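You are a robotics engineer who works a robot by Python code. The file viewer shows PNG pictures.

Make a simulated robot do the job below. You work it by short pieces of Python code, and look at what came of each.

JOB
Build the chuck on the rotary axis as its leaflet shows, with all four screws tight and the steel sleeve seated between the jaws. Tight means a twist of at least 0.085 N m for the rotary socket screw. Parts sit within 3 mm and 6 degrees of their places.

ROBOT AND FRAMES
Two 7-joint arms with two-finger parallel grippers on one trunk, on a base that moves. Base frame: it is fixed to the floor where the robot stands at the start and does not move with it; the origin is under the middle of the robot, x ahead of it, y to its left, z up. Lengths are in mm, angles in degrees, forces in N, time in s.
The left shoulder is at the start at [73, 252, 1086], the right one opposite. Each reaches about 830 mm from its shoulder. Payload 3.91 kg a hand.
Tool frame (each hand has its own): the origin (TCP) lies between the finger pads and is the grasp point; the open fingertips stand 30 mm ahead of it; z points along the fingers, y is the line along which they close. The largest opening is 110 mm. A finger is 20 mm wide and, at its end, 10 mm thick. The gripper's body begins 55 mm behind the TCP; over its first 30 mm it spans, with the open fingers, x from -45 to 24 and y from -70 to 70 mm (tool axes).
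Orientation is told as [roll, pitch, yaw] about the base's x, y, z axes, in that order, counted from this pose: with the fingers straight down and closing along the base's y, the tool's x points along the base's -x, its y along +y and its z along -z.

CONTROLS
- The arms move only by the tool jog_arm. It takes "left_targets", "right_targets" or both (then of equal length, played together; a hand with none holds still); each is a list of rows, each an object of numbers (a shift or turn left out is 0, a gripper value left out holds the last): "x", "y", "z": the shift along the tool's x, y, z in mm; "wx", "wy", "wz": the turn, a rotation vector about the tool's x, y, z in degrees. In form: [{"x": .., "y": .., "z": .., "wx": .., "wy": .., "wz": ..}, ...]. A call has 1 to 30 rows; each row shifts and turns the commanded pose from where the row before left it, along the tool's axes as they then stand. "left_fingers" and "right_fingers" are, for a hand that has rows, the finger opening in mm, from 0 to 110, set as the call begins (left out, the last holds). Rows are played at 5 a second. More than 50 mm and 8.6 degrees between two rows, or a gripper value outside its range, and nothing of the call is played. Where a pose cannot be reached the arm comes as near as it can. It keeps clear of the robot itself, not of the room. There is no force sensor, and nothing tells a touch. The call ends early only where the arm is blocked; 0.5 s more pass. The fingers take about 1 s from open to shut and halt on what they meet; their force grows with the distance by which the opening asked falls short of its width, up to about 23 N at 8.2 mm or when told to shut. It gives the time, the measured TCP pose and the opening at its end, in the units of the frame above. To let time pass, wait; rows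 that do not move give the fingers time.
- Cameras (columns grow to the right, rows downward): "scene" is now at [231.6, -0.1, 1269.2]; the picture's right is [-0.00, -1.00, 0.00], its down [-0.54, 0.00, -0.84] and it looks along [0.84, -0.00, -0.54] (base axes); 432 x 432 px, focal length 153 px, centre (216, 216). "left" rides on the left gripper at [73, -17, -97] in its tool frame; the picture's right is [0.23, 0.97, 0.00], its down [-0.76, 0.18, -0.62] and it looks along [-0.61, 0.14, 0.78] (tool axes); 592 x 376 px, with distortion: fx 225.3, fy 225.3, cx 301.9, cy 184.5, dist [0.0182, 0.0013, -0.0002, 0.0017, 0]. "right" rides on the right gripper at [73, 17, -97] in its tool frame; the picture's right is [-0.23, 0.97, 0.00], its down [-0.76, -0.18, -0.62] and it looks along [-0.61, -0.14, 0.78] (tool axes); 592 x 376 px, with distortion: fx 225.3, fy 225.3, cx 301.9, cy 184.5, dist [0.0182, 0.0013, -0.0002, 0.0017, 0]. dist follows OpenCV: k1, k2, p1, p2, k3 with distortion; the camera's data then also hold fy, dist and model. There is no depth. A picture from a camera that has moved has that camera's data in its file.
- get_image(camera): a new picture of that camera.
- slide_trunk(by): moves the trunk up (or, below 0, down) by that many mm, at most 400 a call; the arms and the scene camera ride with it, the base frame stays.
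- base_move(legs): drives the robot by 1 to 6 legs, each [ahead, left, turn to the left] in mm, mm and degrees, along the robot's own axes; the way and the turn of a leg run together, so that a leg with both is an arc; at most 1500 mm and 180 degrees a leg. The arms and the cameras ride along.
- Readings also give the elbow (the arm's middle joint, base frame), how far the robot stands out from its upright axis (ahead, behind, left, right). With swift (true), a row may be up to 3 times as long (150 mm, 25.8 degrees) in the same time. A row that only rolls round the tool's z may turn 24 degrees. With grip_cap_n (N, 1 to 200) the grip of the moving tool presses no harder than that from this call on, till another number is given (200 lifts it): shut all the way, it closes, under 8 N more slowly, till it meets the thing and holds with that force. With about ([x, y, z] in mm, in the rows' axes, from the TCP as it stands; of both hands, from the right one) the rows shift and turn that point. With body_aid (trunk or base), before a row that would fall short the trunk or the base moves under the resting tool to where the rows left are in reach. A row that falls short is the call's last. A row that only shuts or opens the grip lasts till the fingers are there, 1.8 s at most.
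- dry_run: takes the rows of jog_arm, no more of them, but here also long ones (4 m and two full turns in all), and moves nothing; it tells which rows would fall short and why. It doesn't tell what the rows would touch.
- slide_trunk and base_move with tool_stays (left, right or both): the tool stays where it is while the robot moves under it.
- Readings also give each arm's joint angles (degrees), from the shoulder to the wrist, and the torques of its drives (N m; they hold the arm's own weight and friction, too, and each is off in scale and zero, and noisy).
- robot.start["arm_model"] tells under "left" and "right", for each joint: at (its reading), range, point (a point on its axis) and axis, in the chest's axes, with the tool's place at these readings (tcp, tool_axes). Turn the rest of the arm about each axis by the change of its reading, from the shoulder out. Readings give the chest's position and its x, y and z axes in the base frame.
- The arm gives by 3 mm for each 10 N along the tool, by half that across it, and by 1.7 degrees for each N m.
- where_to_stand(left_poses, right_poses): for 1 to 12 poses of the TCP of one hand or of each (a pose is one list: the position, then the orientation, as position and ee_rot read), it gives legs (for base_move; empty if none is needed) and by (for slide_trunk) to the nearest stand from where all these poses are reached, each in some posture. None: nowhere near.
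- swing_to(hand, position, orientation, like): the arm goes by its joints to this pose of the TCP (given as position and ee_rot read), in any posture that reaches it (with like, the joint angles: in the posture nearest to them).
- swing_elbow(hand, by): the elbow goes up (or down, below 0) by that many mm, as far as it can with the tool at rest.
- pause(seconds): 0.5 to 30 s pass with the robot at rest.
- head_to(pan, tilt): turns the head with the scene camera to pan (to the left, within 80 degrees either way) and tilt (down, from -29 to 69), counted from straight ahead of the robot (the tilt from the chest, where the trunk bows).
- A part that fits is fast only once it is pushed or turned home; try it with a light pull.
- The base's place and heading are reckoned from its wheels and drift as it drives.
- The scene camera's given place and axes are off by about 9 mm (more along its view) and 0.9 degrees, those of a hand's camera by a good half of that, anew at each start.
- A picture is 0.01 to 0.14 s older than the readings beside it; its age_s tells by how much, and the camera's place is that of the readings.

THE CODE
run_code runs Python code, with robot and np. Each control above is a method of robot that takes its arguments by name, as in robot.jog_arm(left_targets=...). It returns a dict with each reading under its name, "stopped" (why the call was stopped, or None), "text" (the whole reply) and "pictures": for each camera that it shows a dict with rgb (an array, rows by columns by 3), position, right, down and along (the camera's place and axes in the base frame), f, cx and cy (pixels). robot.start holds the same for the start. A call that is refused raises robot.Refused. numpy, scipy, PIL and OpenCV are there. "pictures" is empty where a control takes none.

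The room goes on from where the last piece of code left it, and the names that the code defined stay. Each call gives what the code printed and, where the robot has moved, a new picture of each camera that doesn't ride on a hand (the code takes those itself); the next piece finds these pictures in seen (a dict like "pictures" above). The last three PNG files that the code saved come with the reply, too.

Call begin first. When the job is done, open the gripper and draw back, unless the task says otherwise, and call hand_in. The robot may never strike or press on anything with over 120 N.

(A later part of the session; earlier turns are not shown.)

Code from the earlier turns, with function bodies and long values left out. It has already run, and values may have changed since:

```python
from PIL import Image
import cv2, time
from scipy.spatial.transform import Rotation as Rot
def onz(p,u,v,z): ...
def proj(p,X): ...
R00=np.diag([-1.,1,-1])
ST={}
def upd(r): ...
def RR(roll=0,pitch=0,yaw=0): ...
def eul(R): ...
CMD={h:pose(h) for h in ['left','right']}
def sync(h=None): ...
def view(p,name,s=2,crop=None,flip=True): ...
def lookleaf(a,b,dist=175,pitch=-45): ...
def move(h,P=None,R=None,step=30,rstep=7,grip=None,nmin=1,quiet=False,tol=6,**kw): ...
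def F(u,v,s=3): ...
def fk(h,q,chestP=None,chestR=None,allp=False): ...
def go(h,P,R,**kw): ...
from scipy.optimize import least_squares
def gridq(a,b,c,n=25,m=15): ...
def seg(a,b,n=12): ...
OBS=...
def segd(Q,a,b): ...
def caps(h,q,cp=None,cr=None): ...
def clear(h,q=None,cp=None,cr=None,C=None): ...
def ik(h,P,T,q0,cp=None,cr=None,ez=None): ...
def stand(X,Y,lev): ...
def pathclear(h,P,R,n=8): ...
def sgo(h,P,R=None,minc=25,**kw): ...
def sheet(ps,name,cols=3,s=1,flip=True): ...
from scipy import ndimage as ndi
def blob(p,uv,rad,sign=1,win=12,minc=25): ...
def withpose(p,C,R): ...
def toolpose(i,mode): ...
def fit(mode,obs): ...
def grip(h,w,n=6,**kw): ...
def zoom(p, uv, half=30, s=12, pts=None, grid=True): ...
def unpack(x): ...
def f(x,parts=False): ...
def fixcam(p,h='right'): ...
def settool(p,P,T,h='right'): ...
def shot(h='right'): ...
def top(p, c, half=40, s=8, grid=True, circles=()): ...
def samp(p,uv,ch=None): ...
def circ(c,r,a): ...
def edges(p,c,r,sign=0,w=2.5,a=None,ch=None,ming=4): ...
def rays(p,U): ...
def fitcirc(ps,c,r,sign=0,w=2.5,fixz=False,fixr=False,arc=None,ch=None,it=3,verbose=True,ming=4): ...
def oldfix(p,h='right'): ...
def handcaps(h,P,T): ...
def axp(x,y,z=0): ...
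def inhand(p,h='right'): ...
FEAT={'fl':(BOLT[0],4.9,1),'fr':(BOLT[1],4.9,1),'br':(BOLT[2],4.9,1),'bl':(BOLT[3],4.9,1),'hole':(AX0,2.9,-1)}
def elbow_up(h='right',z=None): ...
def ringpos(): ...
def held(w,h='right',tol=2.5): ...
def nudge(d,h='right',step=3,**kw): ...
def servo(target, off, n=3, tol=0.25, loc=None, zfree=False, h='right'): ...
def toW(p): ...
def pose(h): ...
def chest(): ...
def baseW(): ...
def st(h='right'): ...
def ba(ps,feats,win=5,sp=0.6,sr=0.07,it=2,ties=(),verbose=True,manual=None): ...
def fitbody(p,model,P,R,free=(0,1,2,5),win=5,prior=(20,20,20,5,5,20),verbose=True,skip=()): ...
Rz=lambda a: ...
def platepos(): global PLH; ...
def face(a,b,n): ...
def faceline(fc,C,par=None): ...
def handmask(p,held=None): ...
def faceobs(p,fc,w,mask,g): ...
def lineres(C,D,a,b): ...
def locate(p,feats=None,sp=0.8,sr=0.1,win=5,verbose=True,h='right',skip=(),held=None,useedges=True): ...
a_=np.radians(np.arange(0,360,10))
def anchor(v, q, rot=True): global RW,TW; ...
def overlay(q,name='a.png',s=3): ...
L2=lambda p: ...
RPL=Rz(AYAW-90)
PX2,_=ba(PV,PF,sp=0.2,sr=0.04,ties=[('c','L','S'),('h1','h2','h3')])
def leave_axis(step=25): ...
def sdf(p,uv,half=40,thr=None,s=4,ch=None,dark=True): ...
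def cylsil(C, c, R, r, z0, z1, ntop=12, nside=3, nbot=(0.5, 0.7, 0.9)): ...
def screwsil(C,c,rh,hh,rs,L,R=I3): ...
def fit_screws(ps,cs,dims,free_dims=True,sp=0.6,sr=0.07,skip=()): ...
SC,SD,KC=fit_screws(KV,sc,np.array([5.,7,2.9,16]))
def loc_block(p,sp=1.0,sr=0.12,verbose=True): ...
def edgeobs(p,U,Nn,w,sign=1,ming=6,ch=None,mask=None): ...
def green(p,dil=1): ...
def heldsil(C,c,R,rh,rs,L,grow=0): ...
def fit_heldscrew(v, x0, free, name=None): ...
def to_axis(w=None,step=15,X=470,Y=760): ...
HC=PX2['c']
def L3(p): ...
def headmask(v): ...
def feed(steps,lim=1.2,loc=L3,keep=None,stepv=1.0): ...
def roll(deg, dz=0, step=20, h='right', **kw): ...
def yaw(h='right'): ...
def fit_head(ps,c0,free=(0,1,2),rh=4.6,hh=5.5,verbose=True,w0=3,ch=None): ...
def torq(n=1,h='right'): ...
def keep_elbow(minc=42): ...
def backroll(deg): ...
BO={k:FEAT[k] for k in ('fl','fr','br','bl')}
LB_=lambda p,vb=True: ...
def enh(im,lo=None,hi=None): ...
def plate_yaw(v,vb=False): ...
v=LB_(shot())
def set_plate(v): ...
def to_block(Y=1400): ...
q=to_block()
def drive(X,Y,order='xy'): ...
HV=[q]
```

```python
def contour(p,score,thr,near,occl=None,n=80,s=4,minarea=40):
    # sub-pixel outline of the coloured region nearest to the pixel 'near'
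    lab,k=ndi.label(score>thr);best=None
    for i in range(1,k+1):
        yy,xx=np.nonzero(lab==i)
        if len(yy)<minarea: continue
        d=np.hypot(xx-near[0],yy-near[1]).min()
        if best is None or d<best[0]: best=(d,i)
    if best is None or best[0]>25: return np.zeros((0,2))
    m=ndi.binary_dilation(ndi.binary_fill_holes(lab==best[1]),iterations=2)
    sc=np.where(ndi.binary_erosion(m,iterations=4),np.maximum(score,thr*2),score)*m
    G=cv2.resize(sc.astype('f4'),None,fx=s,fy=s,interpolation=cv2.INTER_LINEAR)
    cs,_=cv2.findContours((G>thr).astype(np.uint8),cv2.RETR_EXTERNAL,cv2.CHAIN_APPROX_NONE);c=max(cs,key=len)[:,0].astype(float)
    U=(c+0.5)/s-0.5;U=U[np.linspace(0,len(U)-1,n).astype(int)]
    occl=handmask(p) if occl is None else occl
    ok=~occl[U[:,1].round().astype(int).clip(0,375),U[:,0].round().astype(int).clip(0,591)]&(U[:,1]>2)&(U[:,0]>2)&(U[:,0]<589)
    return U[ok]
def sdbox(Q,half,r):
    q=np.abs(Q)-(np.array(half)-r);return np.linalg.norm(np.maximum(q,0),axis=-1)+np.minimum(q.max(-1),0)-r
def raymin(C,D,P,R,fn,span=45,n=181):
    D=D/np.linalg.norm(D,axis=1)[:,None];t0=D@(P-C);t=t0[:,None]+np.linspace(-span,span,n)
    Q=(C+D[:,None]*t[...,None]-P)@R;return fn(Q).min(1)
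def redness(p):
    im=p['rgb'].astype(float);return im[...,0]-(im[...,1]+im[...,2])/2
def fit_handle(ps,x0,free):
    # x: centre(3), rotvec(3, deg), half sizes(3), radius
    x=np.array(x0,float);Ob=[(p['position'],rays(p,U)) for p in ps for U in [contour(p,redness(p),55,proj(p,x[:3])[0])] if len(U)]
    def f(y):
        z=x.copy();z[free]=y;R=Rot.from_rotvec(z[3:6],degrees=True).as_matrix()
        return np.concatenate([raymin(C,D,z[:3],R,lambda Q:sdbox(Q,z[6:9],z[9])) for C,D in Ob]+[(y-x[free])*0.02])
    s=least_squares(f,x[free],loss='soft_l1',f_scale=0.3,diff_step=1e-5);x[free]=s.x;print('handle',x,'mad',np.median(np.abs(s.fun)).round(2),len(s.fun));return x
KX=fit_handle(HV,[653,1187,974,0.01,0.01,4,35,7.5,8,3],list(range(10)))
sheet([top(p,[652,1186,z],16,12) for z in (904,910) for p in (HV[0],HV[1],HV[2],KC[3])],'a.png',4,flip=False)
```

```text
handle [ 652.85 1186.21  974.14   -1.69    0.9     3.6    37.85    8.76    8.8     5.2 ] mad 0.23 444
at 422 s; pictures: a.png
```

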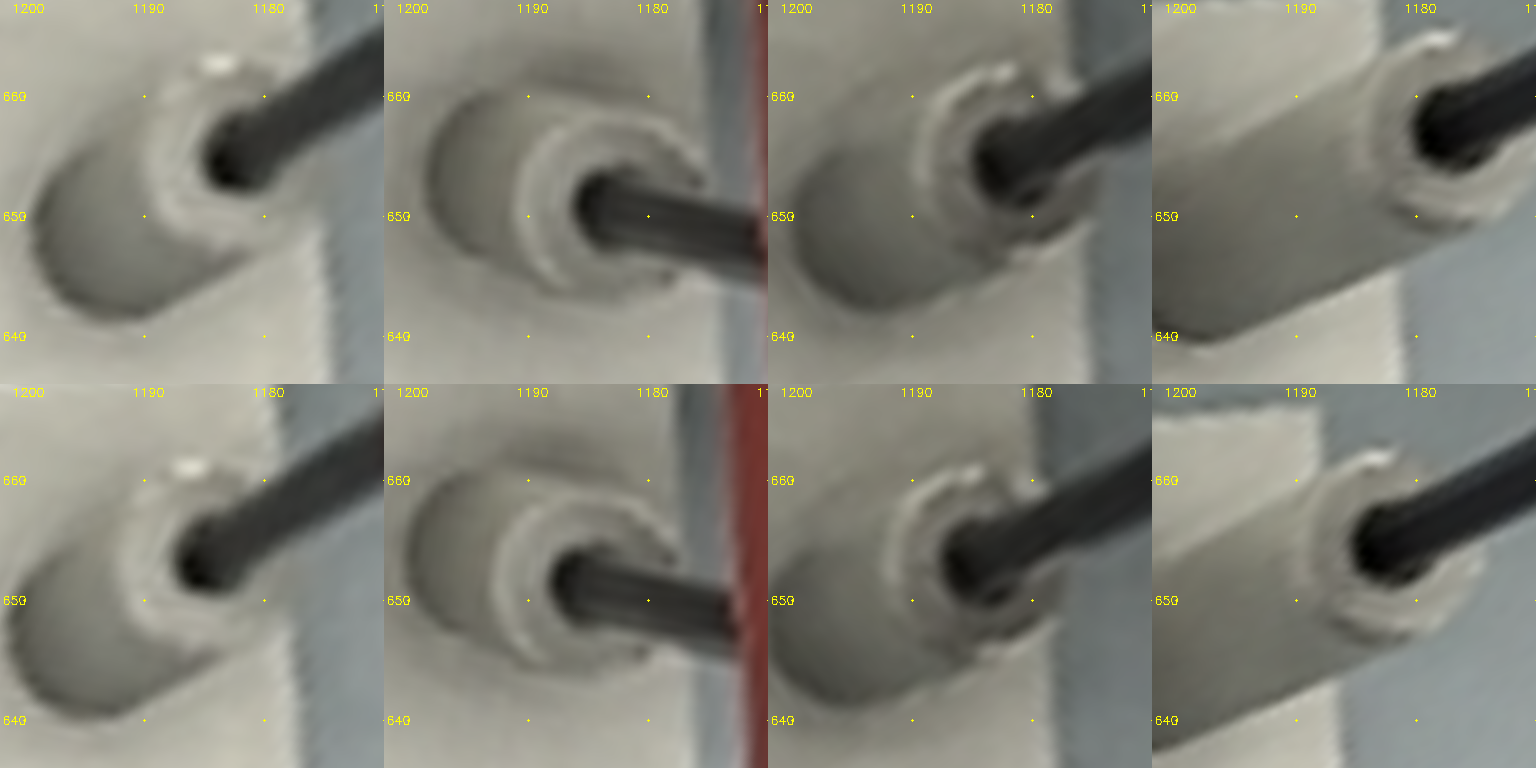

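```python
KH=np.array([652.4,1185.6,913.5])
grip('right',42)
go('right',[652.6,1186,990],RR(0,0,3.7),step=15)
for i in range(2):
    v=shot();hk=fit_handle([inhand(v)],np.r_[0,0,974.1-v['tcp'][2],0.01,0.01,0.01,KX[6:]],[0,1,2,5])
    if i==0: nudge(Rz(3.7)@[hk[0],hk[1],hk[2]+14],step=10)
view(v,'a.png',2)
```

```text
right at [ 652.99 1185.86  991.1 ] [0.  0.  3.7] err [ 0.39 -0.14  1.1 ] [0. 0. 0.] grip 42.2
handle [  0.1    0.06 -19.38   0.01   0.01   0.03  37.85   8.76   8.8    5.2 ] mad 0.35 84
handle [ -0.39  -0.49 -16.51   0.01   0.01   0.16  37.85   8.76   8.8    5.2 ] mad 0.27 77
at 426 s; pictures: scene, a.png
```

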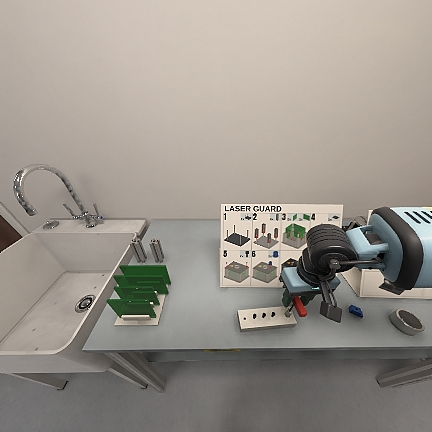

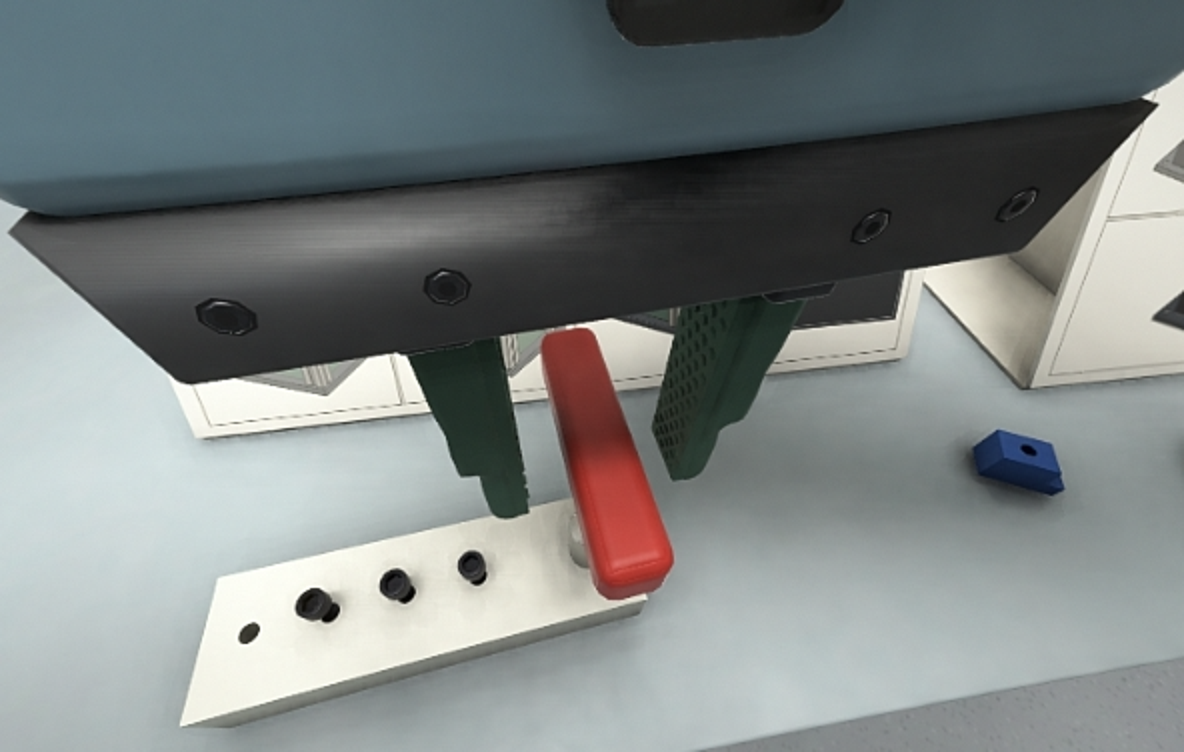

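```python
v=loc_block(shot());nudge([652.6-v['tcp'][0],1186-v['tcp'][1],947-v['tcp'][2]],step=8)
v=loc_block(shot());hk=fit_handle([inhand(v)],np.r_[0,0,974.1-v['tcp'][2],0.01,0.01,0.01,KX[6:]],[0,1,5]);KG0=v
print(grip('right',0,7));w=ST['right_grip_width'];KG1=loc_block(shot())
nudge([0,0,10],step=3);KG2=loc_block(shot());print(KG2['tcp']-CMD['right'][0]);held(w)
nudge([0,0,55],step=6);KG3=loc_block(shot());print(KG3['tcp']-CMD['right'][0]);held(w)
sheet([zoom(q,(296,122),(50,60),4,grid=False) for q in (KG0,KG1,KG2,KG3)],'a.png',4)
```

```text
block [1, 2, 3] [] corr [ 1.01  0.66  0.52 -0.01  0.04  0.01] mad 0.25 tcp [ 654.88 1185.82  985.56]
block [1, 2, 3] [] corr [ 1.11  0.81  0.66 -0.    0.06 -0.01] mad 0.31 tcp [ 652.18 1185.8   946.64]
handle [ 0.49 -2.26 27.46  0.01  0.01 -4.82 37.85  8.76  8.8   5.2 ] mad 0.54 78
17.4
block [1, 2, 3] [] corr [ 1.01  0.77  0.89 -0.04  0.07 -0.05] mad 0.43 tcp [ 652.08 1185.75  947.28]
block [1, 2, 3] [] corr [ 2.63  1.33  2.38 -0.07  0.04  0.73] mad 0.61 tcp [ 652.99 1185.75  957.23]
[ 2.57 -0.49  1.18]
block [1, 2, 3] [0] corr [ 2.33  0.86  0.87 -0.08  0.02  0.07] mad 0.45 tcp [ 651.93 1186.11 1012.45]
[ 1.52 -0.13  1.4 ]
at 434 s; pictures: scene, a.png
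```

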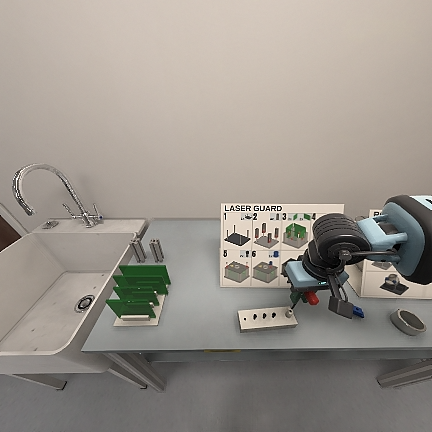

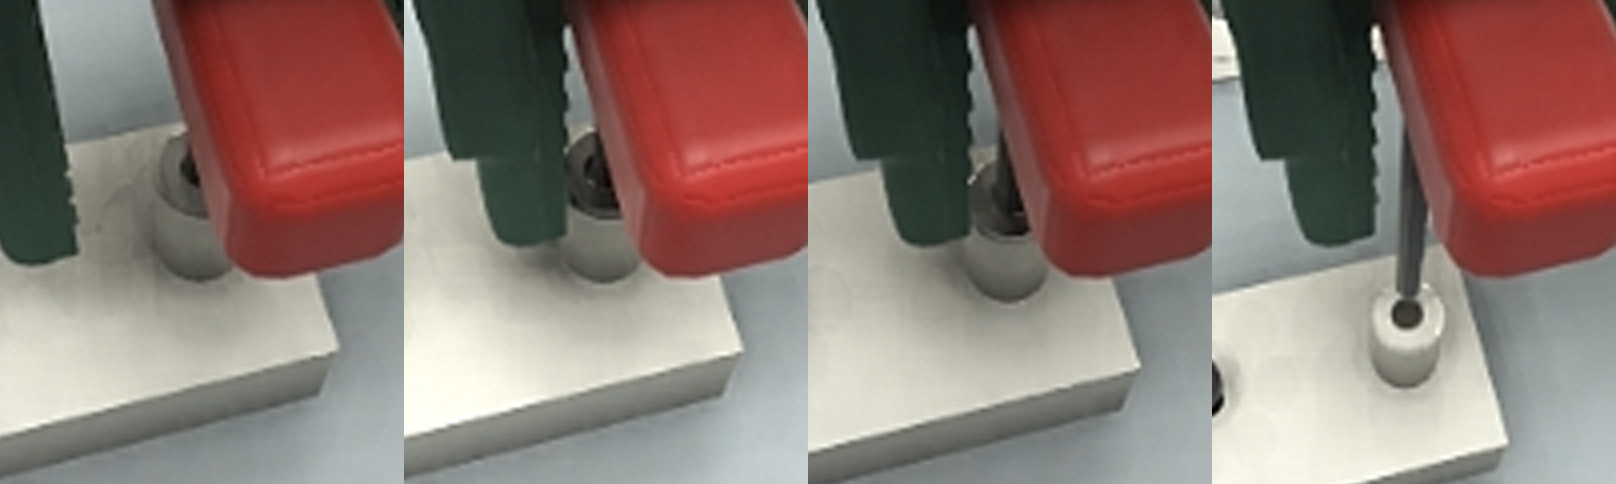

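```python
b=blob(KG3,proj(KG3,KH)[0],3.3*225/np.linalg.norm(KH-KG3['position']),-1,4);print('mouth',b,None if b is None else onz(KG3,*b,913.5))
nudge([25,0,25],step=10);v=shot();hv=inhand(v)
def keysil(C,x,g=0):
    # x: tip x,y,z, tilt x, tilt y, radius
    R=Rot.from_rotvec([x[3],x[4],0],degrees=True).as_matrix()
    return cylsil(C,x[:3],R,x[5]+g,-g,36,ntop=0,nside=10,nbot=(0.1,0.3,0.5,0.7,0.9))
def fit_key(v,x0,free,name=None,w0=4):
    hv=inhand(v);C=hv['position'];x=np.array(x0,float)
    m=green(v,1)|ndi.binary_dilation(redness(v)>25,iterations=1)
    for w_ in (w0,2,1.2):
        U=proj(hv,keysil(C,x));Nn=proj(hv,keysil(C,x,0.1))-U;Nn/=np.linalg.norm(Nn,axis=1)[:,None]
        E,ok=edgeobs(hv,U,Nn,w_,1,8);ok&=~m[(E+Nn*1.5)[:,1].round().astype(int),(E+Nn*1.5)[:,0].round().astype(int)]
        def f(y):
            z=x.copy();z[free]=y;return np.r_[((proj(hv,keysil(C,z))-E)*Nn).sum(1)[ok]/0.25,(y-np.array(x0)[free])/np.array([3,3,10,2,2,.3])[free]]
        s=least_squares(f,x[free],loss='soft_l1');x[free]=s.x
    print('key',x,'n',ok.sum(),'mad px',(np.median(np.abs(s.fun))*0.25).round(2))
    if name: Image.fromarray(zoom(hv,(296,116),(22,28),12,proj(hv,keysil(C,x)),grid=False)[::-1,::-1]).save(name)
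    return x
print([ (z,proj(hv,[0.3,-0.2,z])[0]) for z in (-60,-70,-80)])
KT=fit_key(v,[0.3,-0.2,-76,0,0,2.7],[1,2,3,5],'a.png',5)
```

```text
mouth [297.58 104.97] [ 653.5  1185.98  913.5 ]
[(-60, array([295.61, 122.2 ])), (-70, array([296.01, 116.77])), (-80, array([296.37, 111.82]))]
key [  0.3    0.5  -81.96   0.04   0.     2.38] n 28 mad px 0.12
at 435 s; pictures: scene, a.png
```

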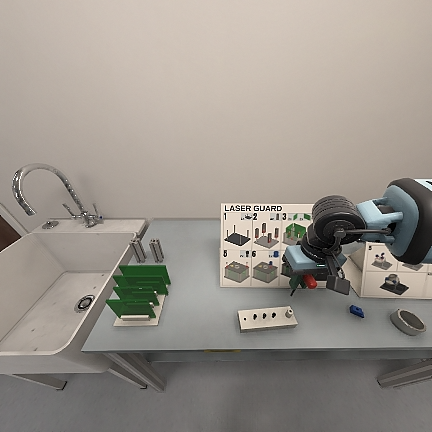

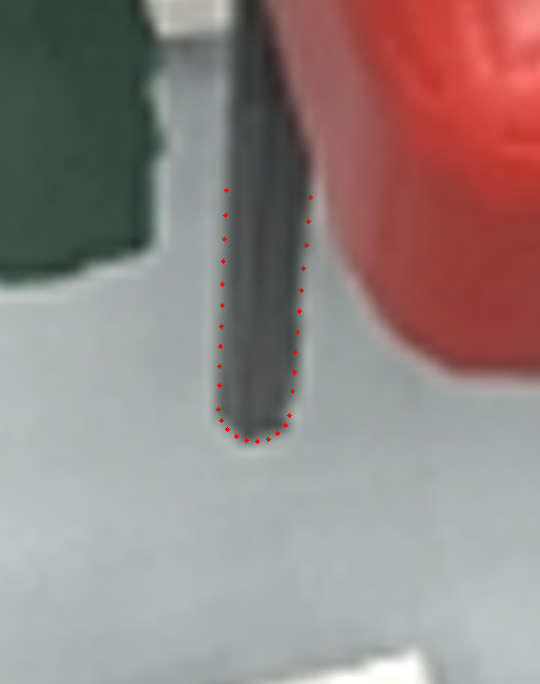

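```python
KH=np.array([652.9,1185.8,913.5])
def to_axis(w=None,step=15,X=470,Y=760,zt=1240,zl=1070):
    chk=(lambda:held(w)) if w is not None else (lambda:None)
    b,_=baseW();P,R=CMD['right']
    sgo('right',[P[0],P[1],max(P[2],1060)],step=step,quiet=True,minc=10);chk()
    sgo('right',[b[0]+455,b[1]-170,zt],RR(0,0,-10),step=step,rstep=6,quiet=True);chk()
    drive(X,Y,'yx');chk()
    sgo('right',[1005,600,zt-25],RR(0,0,-10),step=step,quiet=True);chk()
    upd(robot.swing_elbow(hand='right',by=30))
    sgo('right',[1028,590,zl],RR(0,0,0),step=step,quiet=True);chk()
    v=shot();q=locate(v,sp=8,sr=0.3,win=10,feats=BO);v2=locate(settool(v,q['tcp'],q['T']),sp=2,sr=0.2,win=3,feats=BO)
    anchor(v,v2);upd(robot.swing_elbow(hand='right',by=60));st();return v2
_hm=handmask
def handmask(p,held=None):
    m=_hm(p,held);return m|ndi.binary_dilation(ndi.binary_opening(redness(p)>35),iterations=4)
HELD=np.vstack([circ([0,0,-20],4,a_),circ([0,0,-83],4,a_)])
OBS_keyL=OBS.pop('keyL')
q=to_axis(w,zt=1262,zl=1090);overlay(q);print(plate_yaw(q,True))
```

```text
base [474.26 728.04] -0.8
locate ['fr'] edges [25, 7, 7, 26, 27] corr [ 4.72  7.42  1.08  0.02 -0.03  0.33] sd [0.96 0.99 0.39] maxres 0.07 tcp [1033.2   596.41 1089.92] tcp-cmd [ 5.2   6.41 -0.08]
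locate ['fr'] edges [25, 7, 7, 26, 27] corr [0.01 0.   0.   0.   0.01 0.01] sd [0.67 0.69 0.34] maxres 0.07 tcp [1033.21  596.42 1089.92] tcp-cmd [ 5.21  6.42 -0.08]
anchored by [4.73 7.42 0.  ] 0.33
  elbow [ 790.65  443.35 1391.1 ] q [146.6, 9.7, -143.2, 78.1, -38.0, 64.3, -143.6] [(81, 'wrist', 'wall'), (84, 'body', 'wall'), (85, 'cam', 'leafA')]
body ['h1', 'h2', 'h3', 'L', 'S'] [1038.24  631.56  948.45] [  0.     0.   -87.68] res 0.23
(array([1038.24,  631.56,  948.45]), np.float64(0.4887003078902977))
at 454 s; pictures: scene, a.png
```

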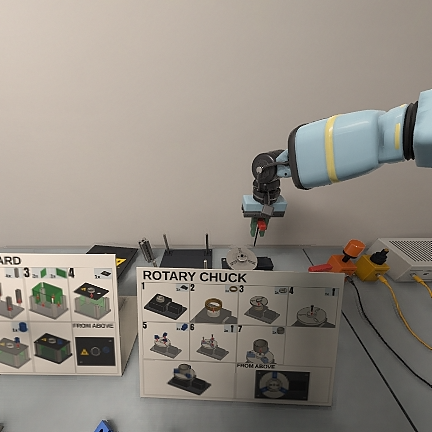

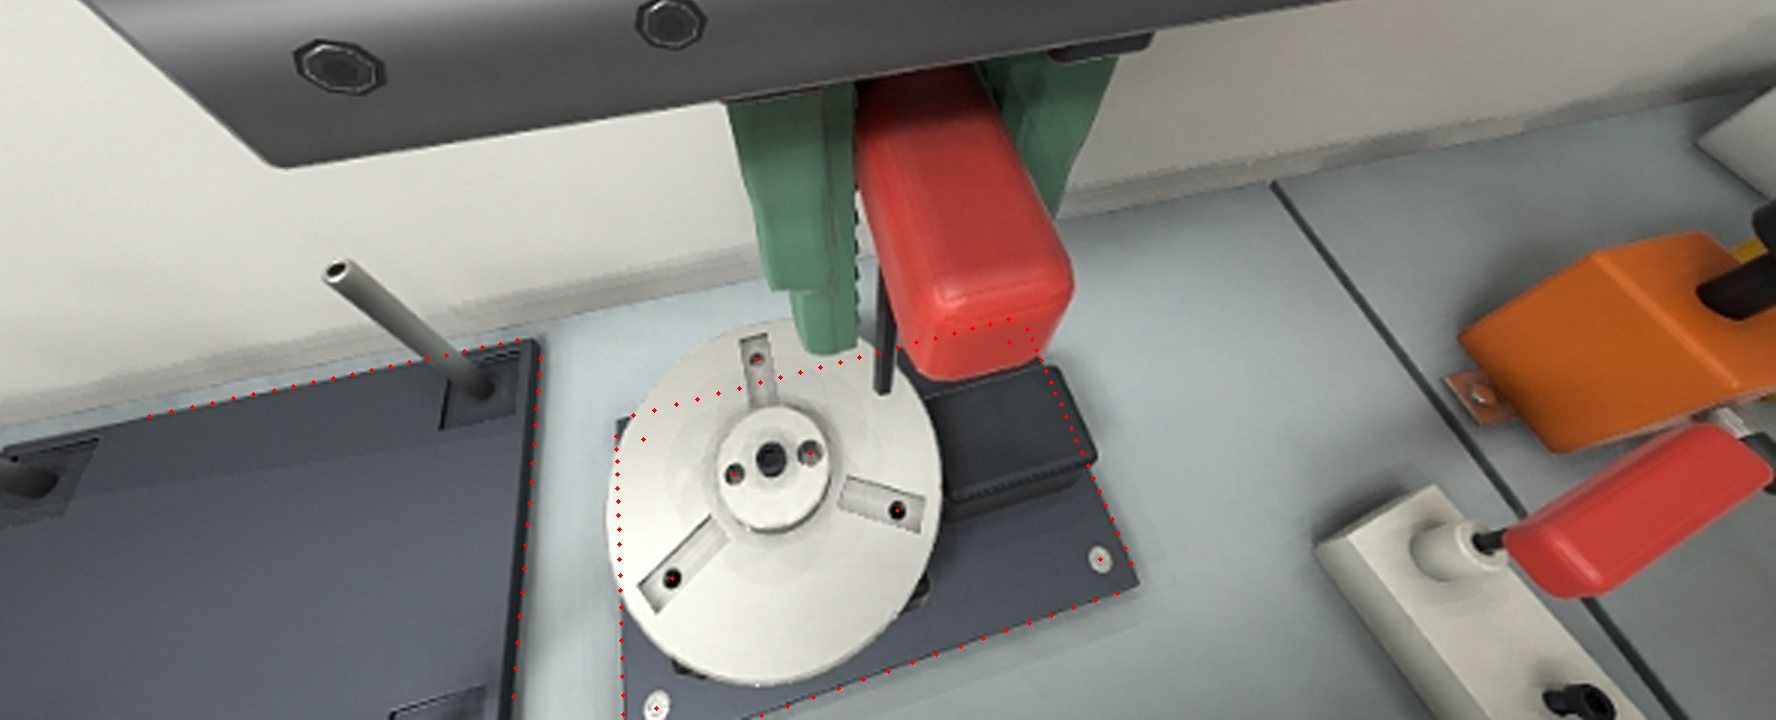

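```python
SKIP=[]
sgo('right',[1027,631.4,1045],RR(0,0,0),step=12)
v=servo([1027,631.4,1035],[0,0,0],2,loc=L3)
KT=fit_key(v,KT,[1,2,3],None,3)
O=feed([-1]*9,lim=1.0)
zc=O[-1]['tcp'][2];nudge([0,0,7],step=2);v=L3(shot());print('contact tcp z',zc,'tip z in hand',948.45-zc)
KT[2]=948.45-zc;KT=fit_key(v,KT,[0,1,3],'a.png',3)
```

```text
right at [1025.71  629.97 1046.5 ] [-0.   -0.1   0.04] err [-1.29 -1.43  1.5 ] [ 0.   -0.1   0.04] grip 17.4
   point [1025.6   630.79 1046.12] error [  1.4    0.61 -11.12]
   point [1028.02  630.95 1035.19] error [-1.02  0.45 -0.19]
key [  0.3    0.47 -81.98  -0.17   0.     2.38] n 20 mad px 0.08
tcp [1028.34  630.54 1034.32] lag [ 0.31 -0.42  0.12] grip 17.4 (63, 'cam', 'leafA')
tcp [1027.76  631.09 1032.67] lag [-0.26  0.13 -0.54] grip 17.4 (61, 'cam', 'leafA')
tcp [1027.54  631.08 1032.67] lag [-0.48  0.13  0.46] grip 17.4 (61, 'cam', 'leafA')
tcp [1027.51  631.06 1031.55] lag [-0.51  0.1   0.35] grip 17.4 (61, 'cam', 'leafA')
tcp [1027.65  631.15 1030.87] lag [-0.37  0.19  0.67] grip 17.4 (61, 'cam', 'leafA')
tcp [1027.74  631.19 1030.81] lag [-0.28  0.23  1.61] grip 17.4 (62, 'cam', 'leafA')
contact tcp z 1030.808719605776 tip z in hand -82.35871960577606
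key [  0.62   0.19 -82.36  -0.74   0.     2.38] n 19 mad px 0.11
at 462 s; pictures: scene, a.png
```

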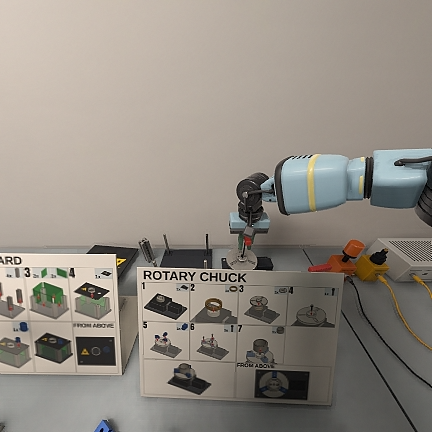

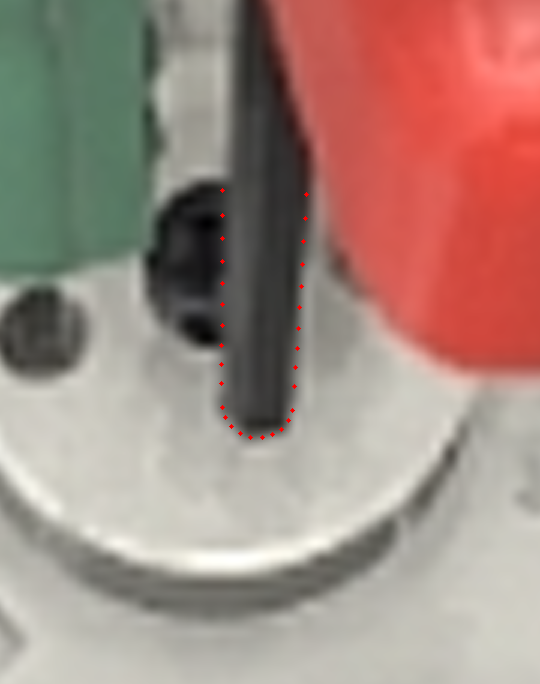

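```python
KTIP=np.array([0.5,0.33,-82.4])
def tipof(v): return v['tcp']+v['T']@R00@KTIP
def kroll(deg,dz=0,rstep=3,dxy=(0,0)):
    P,R=CMD['right'];R2=Rz(-deg)@R;P2=P+R@R00@KTIP-R2@R00@KTIP+[dxy[0],dxy[1],dz]
    move('right',P2,R2,rstep=rstep,quiet=True,tol=12)
HD=np.array([1037.9,631.5,955.7])
sgo('right',[1027,631.4,1045],quiet=True)
sgo('right',[1037.5,631.4,1044],RR(0,0,25),step=6,quiet=True);keep_elbow()
v=servo(HD+[0,0,1.5],KTIP,4,loc=L3,tol=0.2);E0=v['tcp']-CMD['right'][0]
O=feed([-1]*7,lim=1.2)
print('tip',tipof(O[-1]))
sheet([zoom(q,(296,112),(18,22),8,grid=False) for q in O],'a.png',6)
```

```text
point [1036.84  630.19  962.07] error [ 1.06  1.31 -4.87]
   point [1037.29  632.24  956.95] error [ 0.61 -0.74  0.25]
   point [1038.44  631.11  957.05] error [-0.54  0.39  0.15]
   point [1037.53  632.23  957.67] error [ 0.37 -0.73 -0.47]
tcp [1037.37  630.47 1039.22] lag [ 0.05 -1.15  0.15] grip 17.4 (58, 'body', 'wall')
tcp [1037.42  630.48 1037.81] lag [ 0.1  -1.14 -0.25] grip 17.4 (58, 'body', 'wall')
tcp [1037.67  630.52 1037.46] lag [ 0.34 -1.09  0.39] grip 17.4 (58, 'body', 'wall')
tcp [1037.97  630.89 1036.94] lag [ 0.65 -0.73  0.88] grip 17.4 (58, 'body', 'wall')
tcp [1037.46  630.99 1036.96] lag [ 0.13 -0.63  1.89] grip 17.4 (58, 'body', 'wall')
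tip [1038.03  631.69  954.56]
at 467 s; pictures: scene, a.png
```

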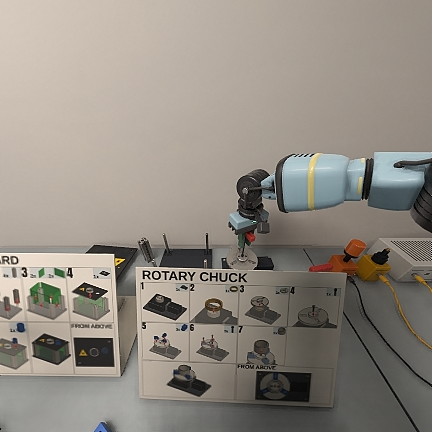

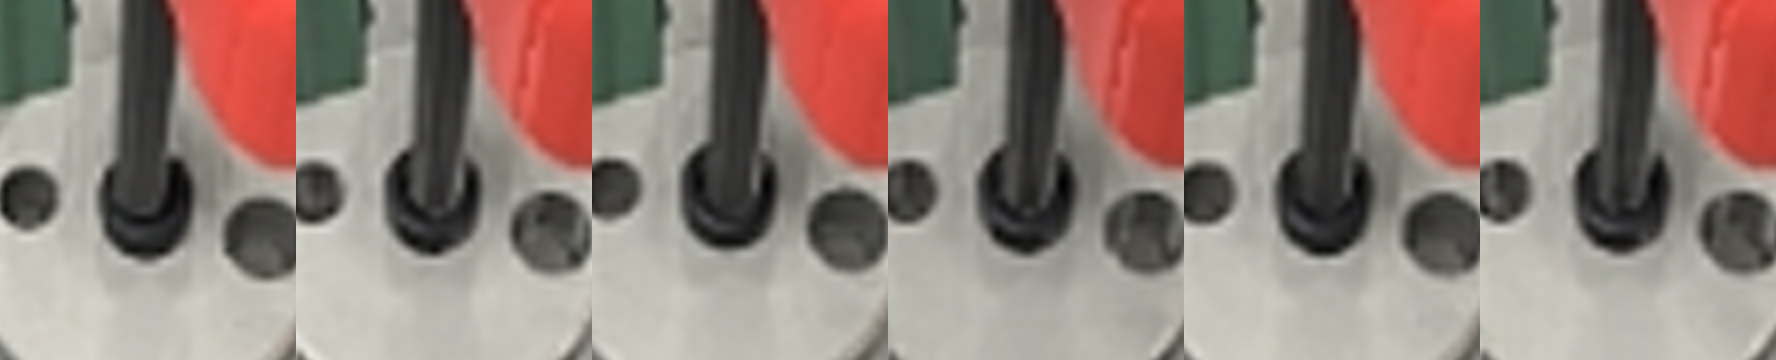

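```python
def kstep(deg,dz=0,rstep=2,nt=2,vb=True):
    kroll(deg,dz,rstep);t0=ST['right_joint torques'][6];t=torq(nt);v=L3(shot())
    ang=Rot.from_matrix(v['T']@CMD['right'][1].T).as_rotvec(degrees=True)[2]
    if vb: print(round(yaw(),1),'tip',tipof(v),'lag',v['tcp']-CMD['right'][0]-E0,'ang',round(ang,2),'grip',ST['right_grip_width'],'t7',t)
    return v,t
O=[]
for i in range(12):
    v,t=kstep(6);O.append(v)
    if tipof(v)[2]<953.6 or abs(t.mean()+0.1)>0.15: break
sheet([zoom(q,(296,112),(18,22),8,grid=False) for q in O],'a.png',6)
```

```text
19.0 tip [1038.18  631.82  954.56] lag [ 0.61 -0.56  1.88] ang 0.01 grip 17.4 t7 [-0.09 -0.13]
13.0 tip [1038.17  631.76  954.48] lag [ 0.49 -0.76  1.8 ] ang 0.0 grip 17.4 t7 [-0.08 -0.12]
7.0 tip [1038.22  631.68  953.02] lag [ 0.4  -0.63  0.35] ang -0.03 grip 17.4 t7 [-0.1  -0.08]
at 472 s; pictures: scene, a.png
```

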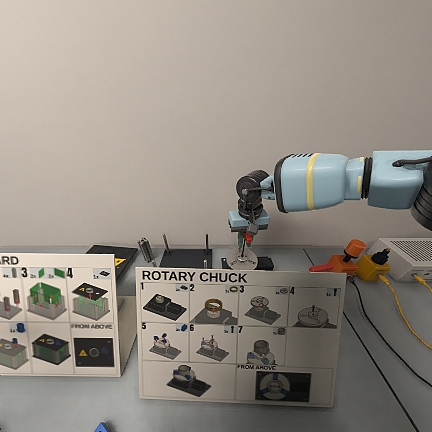

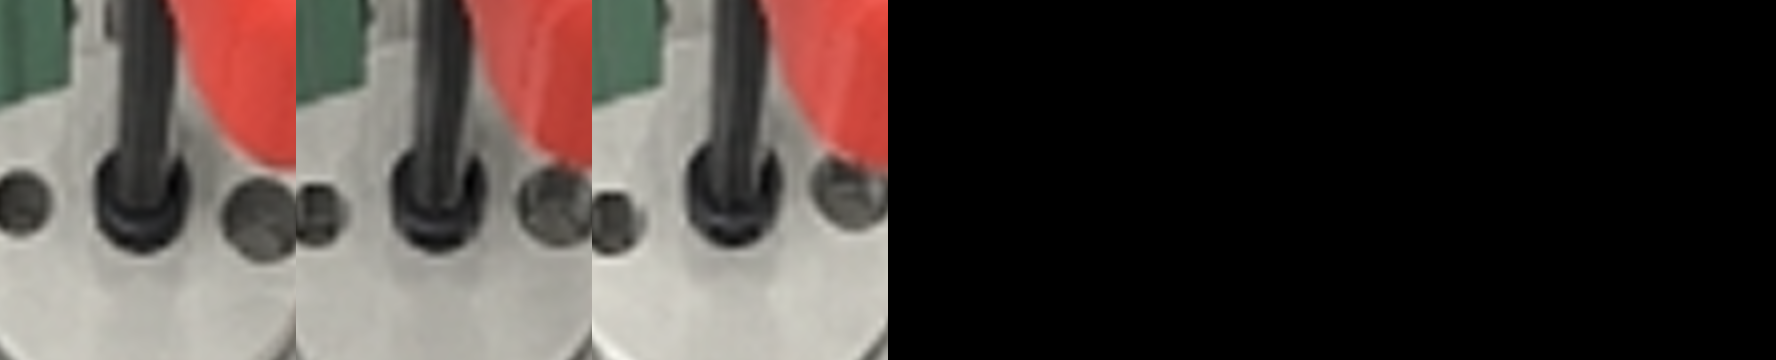

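```python
for i in range(5):
    v,t=kstep(0,-1.0)
    if (v['tcp']-CMD['right'][0]-E0)[2]>1.3: break
O=[]
for i in range(20):
    v,t=kstep(5);O.append(v)
    if abs(t.mean()+0.1)>0.15 or tipof(v)[2]>954: break
sheet([zoom(q,(296,122),(40,45),4,grid=False) for q in O[-5:]],'a.png',5)
```

```text
7.0 tip [1038.2   631.73  952.1 ] lag [ 0.35 -0.4   0.43] ang -0.03 grip 17.4 t7 [-0.1  -0.07]
7.0 tip [1038.2   631.65  952.18] lag [ 0.3  -0.82  1.5 ] ang 0.0 grip 17.4 t7 [-0.11 -0.09]
2.0 tip [1038.29  631.68  952.06] lag [ 0.27 -0.31  1.39] ang -0.01 grip 17.4 t7 [-0.07 -0.1 ]
-3.0 tip [1038.25  631.73  951.98] lag [ 0.33 -0.2   1.3 ] ang -0.08 grip 17.4 t7 [-0.1  -0.08]
-8.0 tip [1038.23  631.67  952.01] lag [ 0.42 -0.57  1.33] ang -0.1 grip 17.4 t7 [-0.08 -0.11]
-13.0 tip [1038.27  631.69  952.08] lag [ 0.34 -0.76  1.4 ] ang -0.05 grip 17.4 t7 [-0.1  -0.07]
-18.0 tip [1038.37  631.69  951.94] lag [ 1.1  -0.33  1.27] ang -0.14 grip 17.4 t7 [-0.11 -0.12]
-23.0 tip [1038.51  631.74  952.01] lag [ 0.53 -0.57  1.33] ang -0.08 grip 17.4 t7 [-0.09 -0.11]
-28.0 tip [1038.55  631.66  952.09] lag [ 0.6  -0.85  1.41] ang -0.2 grip 17.4 t7 [-0.1  -0.08]
-33.0 tip [1038.6   631.67  952.1 ] lag [ 1.07 -0.88  1.42] ang -0.12 grip 17.4 t7 [-0.06 -0.13]
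-38.0 tip [1038.61  631.61  952.01] lag [ 0.98 -0.7   1.33] ang 0.05 grip 17.4 t7 [-0.06 -0.11]
-43.0 tip [1039.23  632.21  955.16] lag [ 0.88 -0.26  4.48] ang -0.1 grip 17.4 t7 [-0.1  -0.13]
at 488 s; pictures: scene, a.png
```

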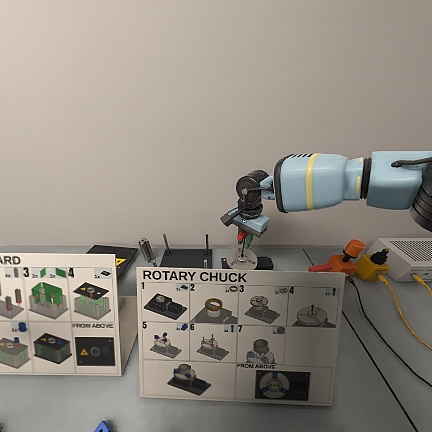

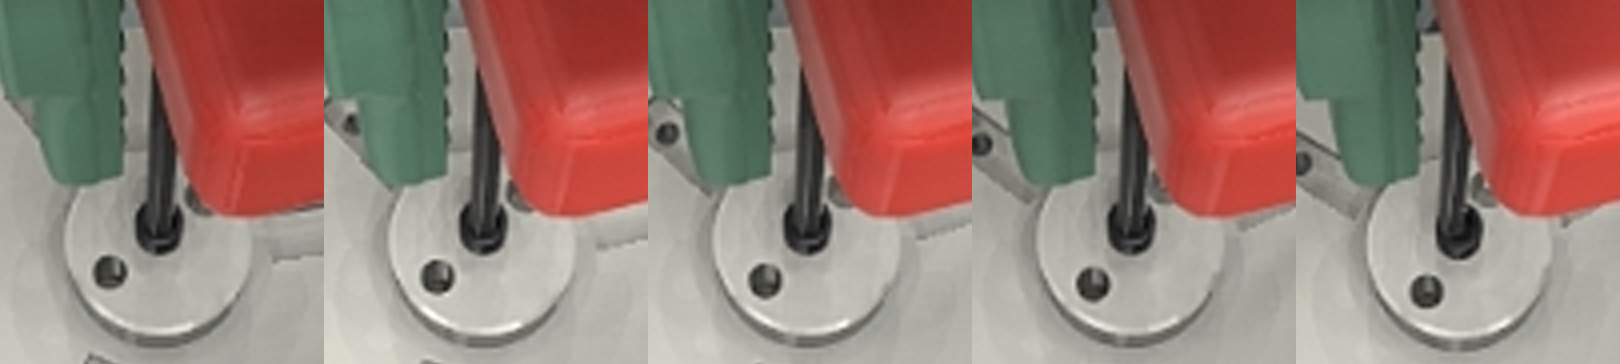

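```python
nudge([0,0,12],step=3);v=L3(shot());print(tipof(v),ST['right_grip_width'])
sgo('right',CMD['right'][0]+[10,-10,6],quiet=True);v=L3(shot())
k2=fit_key(v,KT,[0,1,3],None,3)
hx=fit_head([v],[1037.9,631.5,955.4],free=(2,),rh=4.76,hh=5.4);print(plate_yaw(LB_(v),True))
Image.fromarray(np.hstack([zoom(v,(296,112),(35,35),8,grid=False)[::-1,::-1],enh(top(v,[1037.9,631.5,955.6],7.1,40,grid=False))])).save('a.png')
```

```text
[1038.49  631.75  963.52] 17.4
key [  1.53   0.6  -82.36   0.39   0.     2.38] n 27 mad px 0.09
head [1037.9   631.5   956.01    4.76    5.4 ] n 27 mad 0.3
locate ['fr', 'bl'] edges [14, 5, 7, 5, 5, 3] corr [-0.12 -0.16 -0.09  0.03 -0.02  0.01] sd [0.4  0.4  0.29] maxres 0.07 tcp [1047.46  620.52 1051.58] tcp-cmd [-0.89 -2.45  1.05]
body ['h1', 'h2', 'h3', 'L', 'S'] [1038.07  631.37  948.45] [  0.     0.   -87.84] res 0.21
(array([1038.07,  631.37,  948.45]), np.float64(0.329825190121308))
at 490 s; pictures: scene, a.png
```

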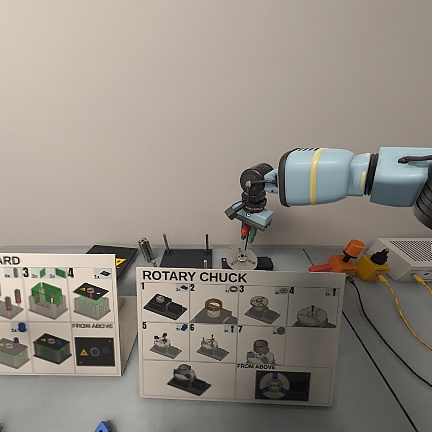

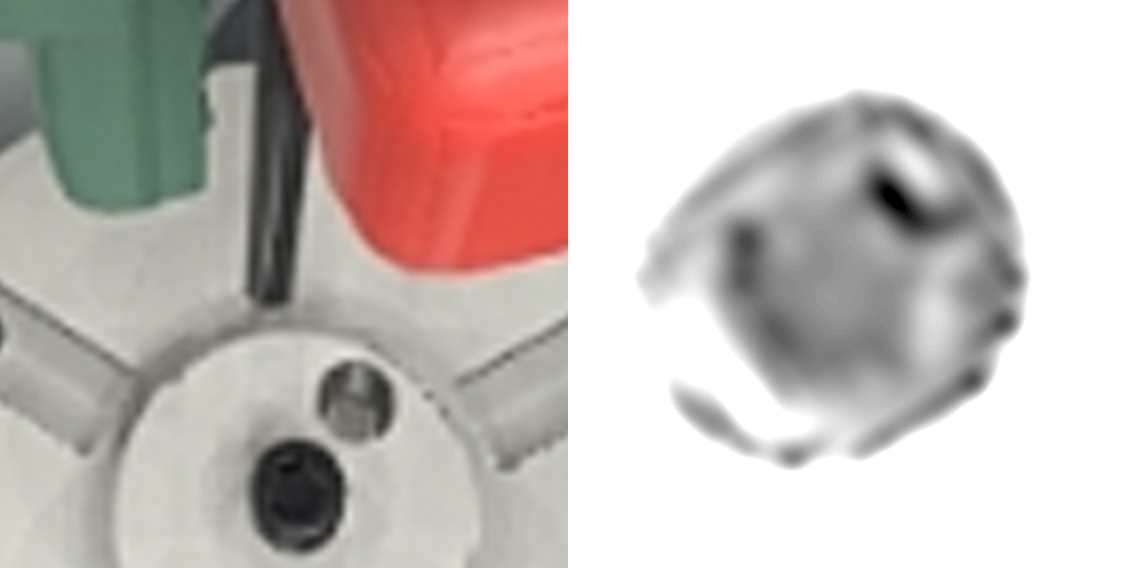

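```python
KT=k2;KTIP=np.array([1.5,0.55,-82.4])
def engage(HD,y0,push=2.0,maxturn=75,vb=True,loc=None):
    global E0
    P,R=CMD['right'];R2=RR(0,0,y0)
    sgo('right',HD+[0,0,7]-R2@R00@KTIP,R2,step=6,quiet=True,minc=12);keep_elbow()
    v=servo(HD+[0,0,1.5],KTIP,4,loc=L3,tol=0.3);E0=v['tcp']-CMD['right'][0]
    for i in range(8):
        v,t=kstep(0,-1.0,nt=1,vb=vb)
        if (v['tcp']-CMD['right'][0]-E0)[2]>1.0: break
    turned=0
    while tipof(v)[2]>HD[2]-2.0 and turned<maxturn:
        v,t=kstep(4,nt=1,vb=vb);turned+=4
    for i in range(8):
        lag=(v['tcp']-CMD['right'][0]-E0)[2]
        if lag>push-0.3: break
        v,t=kstep(0,-min(1.0,push-lag+0.2),nt=1,vb=vb)
    print('engaged depth',round(HD[2]-tipof(v)[2],2),'at yaw',round(yaw(),1));return v
v=engage(HD,-18,push=3.0)
```

```text
point [1037.56  629.91  963.16] error [ 0.34  1.59 -5.96]
   point [1037.54  630.82  957.01] error [0.36 0.68 0.19]
   point [1037.63  631.86  957.96] error [ 0.27 -0.36 -0.76]
   point [1037.68  631.89  956.85] error [ 0.22 -0.39  0.35]
-18.0 tip [1037.67  631.93  956.87] lag [-0.01  0.05  1.01] ang -0.33 grip 17.4 t7 [-0.11]
-22.0 tip [1037.77  631.86  956.43] lag [ 0.06 -0.06  0.57] ang 0.1 grip 17.4 t7 [-0.11]
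-26.0 tip [1038.1   632.62  955.54] lag [ 0.36  0.69 -0.32] ang -0.21 grip 17.4 t7 [-0.09]
-30.0 tip [1038.14  632.31  956.2 ] lag [0.51 0.37 0.35] ang 0.07 grip 17.4 t7 [-0.1]
-34.0 tip [1038.12  632.06  955.55] lag [ 0.58  0.21 -0.3 ] ang 0.0 grip 17.4 t7 [-0.08]
-38.0 tip [1038.58  632.06  956.49] lag [1.08 0.26 0.64] ang -0.2 grip 17.4 t7 [-0.11]
-42.0 tip [1039.03  632.26  955.86] lag [1.67 0.48 0.01] ang -0.07 grip 17.4 t7 [-0.1]
-46.0 tip [1039.08  631.92  955.61] lag [ 1.64  0.14 -0.24] ang -0.09 grip 17.4 t7 [-0.11]
-50.0 tip [1039.22  631.87  955.41] lag [ 1.75  0.02 -0.44] ang 0.1 grip 17.4 t7 [-0.07]
-54.0 tip [1039.6   631.91  955.56] lag [ 2.09  0.14 -0.29] ang -0.08 grip 17.4 t7 [-0.07]
-58.0 tip [1039.37  631.72  955.86] lag [ 1.98 -0.02  0.01] ang -0.07 grip 17.4 t7 [-0.1]
-62.0 tip [1039.14  631.45  956.56] lag [ 1.77 -0.32  0.71] ang -0.04 grip 17.4 t7 [-0.09]
-66.0 tip [1038.94  632.14  955.9 ] lag [1.53 0.65 0.04] ang 0.11 grip 17.4 t7 [-0.12]
-70.0 tip [1040.43  631.88  958.51] lag [3.08 0.27 2.66] ang -0.14 grip 17.4 t7 [-0.11]
-74.0 tip [1039.08  632.07  956.93] lag [1.69 0.54 1.07] ang -0.2 grip 17.4 t7 [-0.09]
-78.0 tip [1039.16  631.8   956.32] lag [1.71 0.17 0.46] ang -0.04 grip 17.4 t7 [-0.09]
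-82.0 tip [1039.67  633.11  957.06] lag [2.09 1.43 1.21] ang -0.13 grip 17.4 t7 [-0.06]
-86.0 tip [1039.27  633.37  955.96] lag [1.73 1.7  0.11] ang 0.12 grip 17.4 t7 [-0.08]
-90.0 tip [1040.38  632.45  956.81] lag [2.86 0.79 0.96] ang -0.18 grip 17.4 t7 [-0.11]
-94.0 tip [1040.3   632.39  956.24] lag [2.66 0.67 0.39] ang -0.21 grip 17.4 t7 [-0.07]
-94.0 tip [1040.09  632.69  955.3 ] lag [2.52 1.02 0.44] ang -0.12 grip 17.4 t7 [-0.07]
-94.0 tip [1039.97  632.75  954.13] lag [2.39 1.07 0.28] ang -0.11 grip 17.4 t7 [-0.12]
-94.0 tip [1039.96  632.73  954.09] lag [2.39 1.07 1.23] ang -0.11 grip 17.4 t7 [-0.05]
-94.0 tip [1039.97  632.71  954.08] lag [2.35 0.96 2.23] ang -0.11 grip 17.4 t7 [-0.13]
-94.0 tip [1039.99  632.62  954.11] lag [2.32 0.89 3.23] ang -0.12 grip 17.4 t7 [-0.13]
engaged depth 1.59 at yaw -94.0
at 512 s; pictures: scene
```

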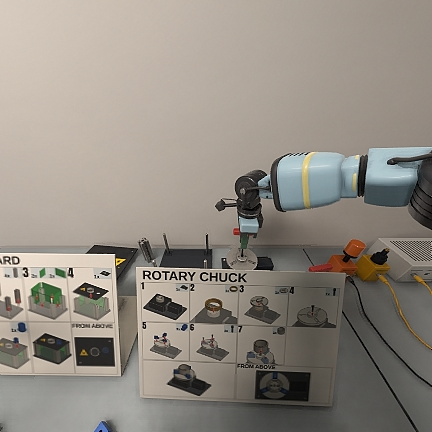

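```python
v=locate(shot(),sp=1.5,sr=0.12,win=4);overlay(v,'b.png')
nudge([0,0,8],step=2);v2=locate(shot(),sp=1.5,sr=0.12,win=4)
k2=fit_key(v2,KT,[0,1,3],None,3)
sheet([zoom(q,(296,112),(25,25),14,proj(q,circ(HD,4.76,a_[::3])),grid=False) for q in (v,v2)],'a.png',2)
```

```text
locate ['fl', 'br', 'S', 'h1', 'h3'] edges [3, 13, 7, 6] corr [ 0.39 -0.32  0.42 -0.    0.02  0.03] sd [0.2  0.18 0.3 ] maxres 0.27 tcp [1039.38  634.18 1036.5 ] tcp-cmd [ 0.94 -0.77  3.89]
locate ['fl', 'br', 'S', 'h1', 'h3'] edges [12, 8, 6] corr [ 0.43  0.06  0.9  -0.07 -0.02  0.01] sd [0.21 0.18 0.3 ] maxres 0.3 tcp [1040.48  633.58 1041.01] tcp-cmd [ 2.04 -1.37  0.41]
key [  0.64   0.94 -82.36   0.75   0.     2.38] n 23 mad px 0.12
at 514 s; pictures: scene, b.png, a.png
```

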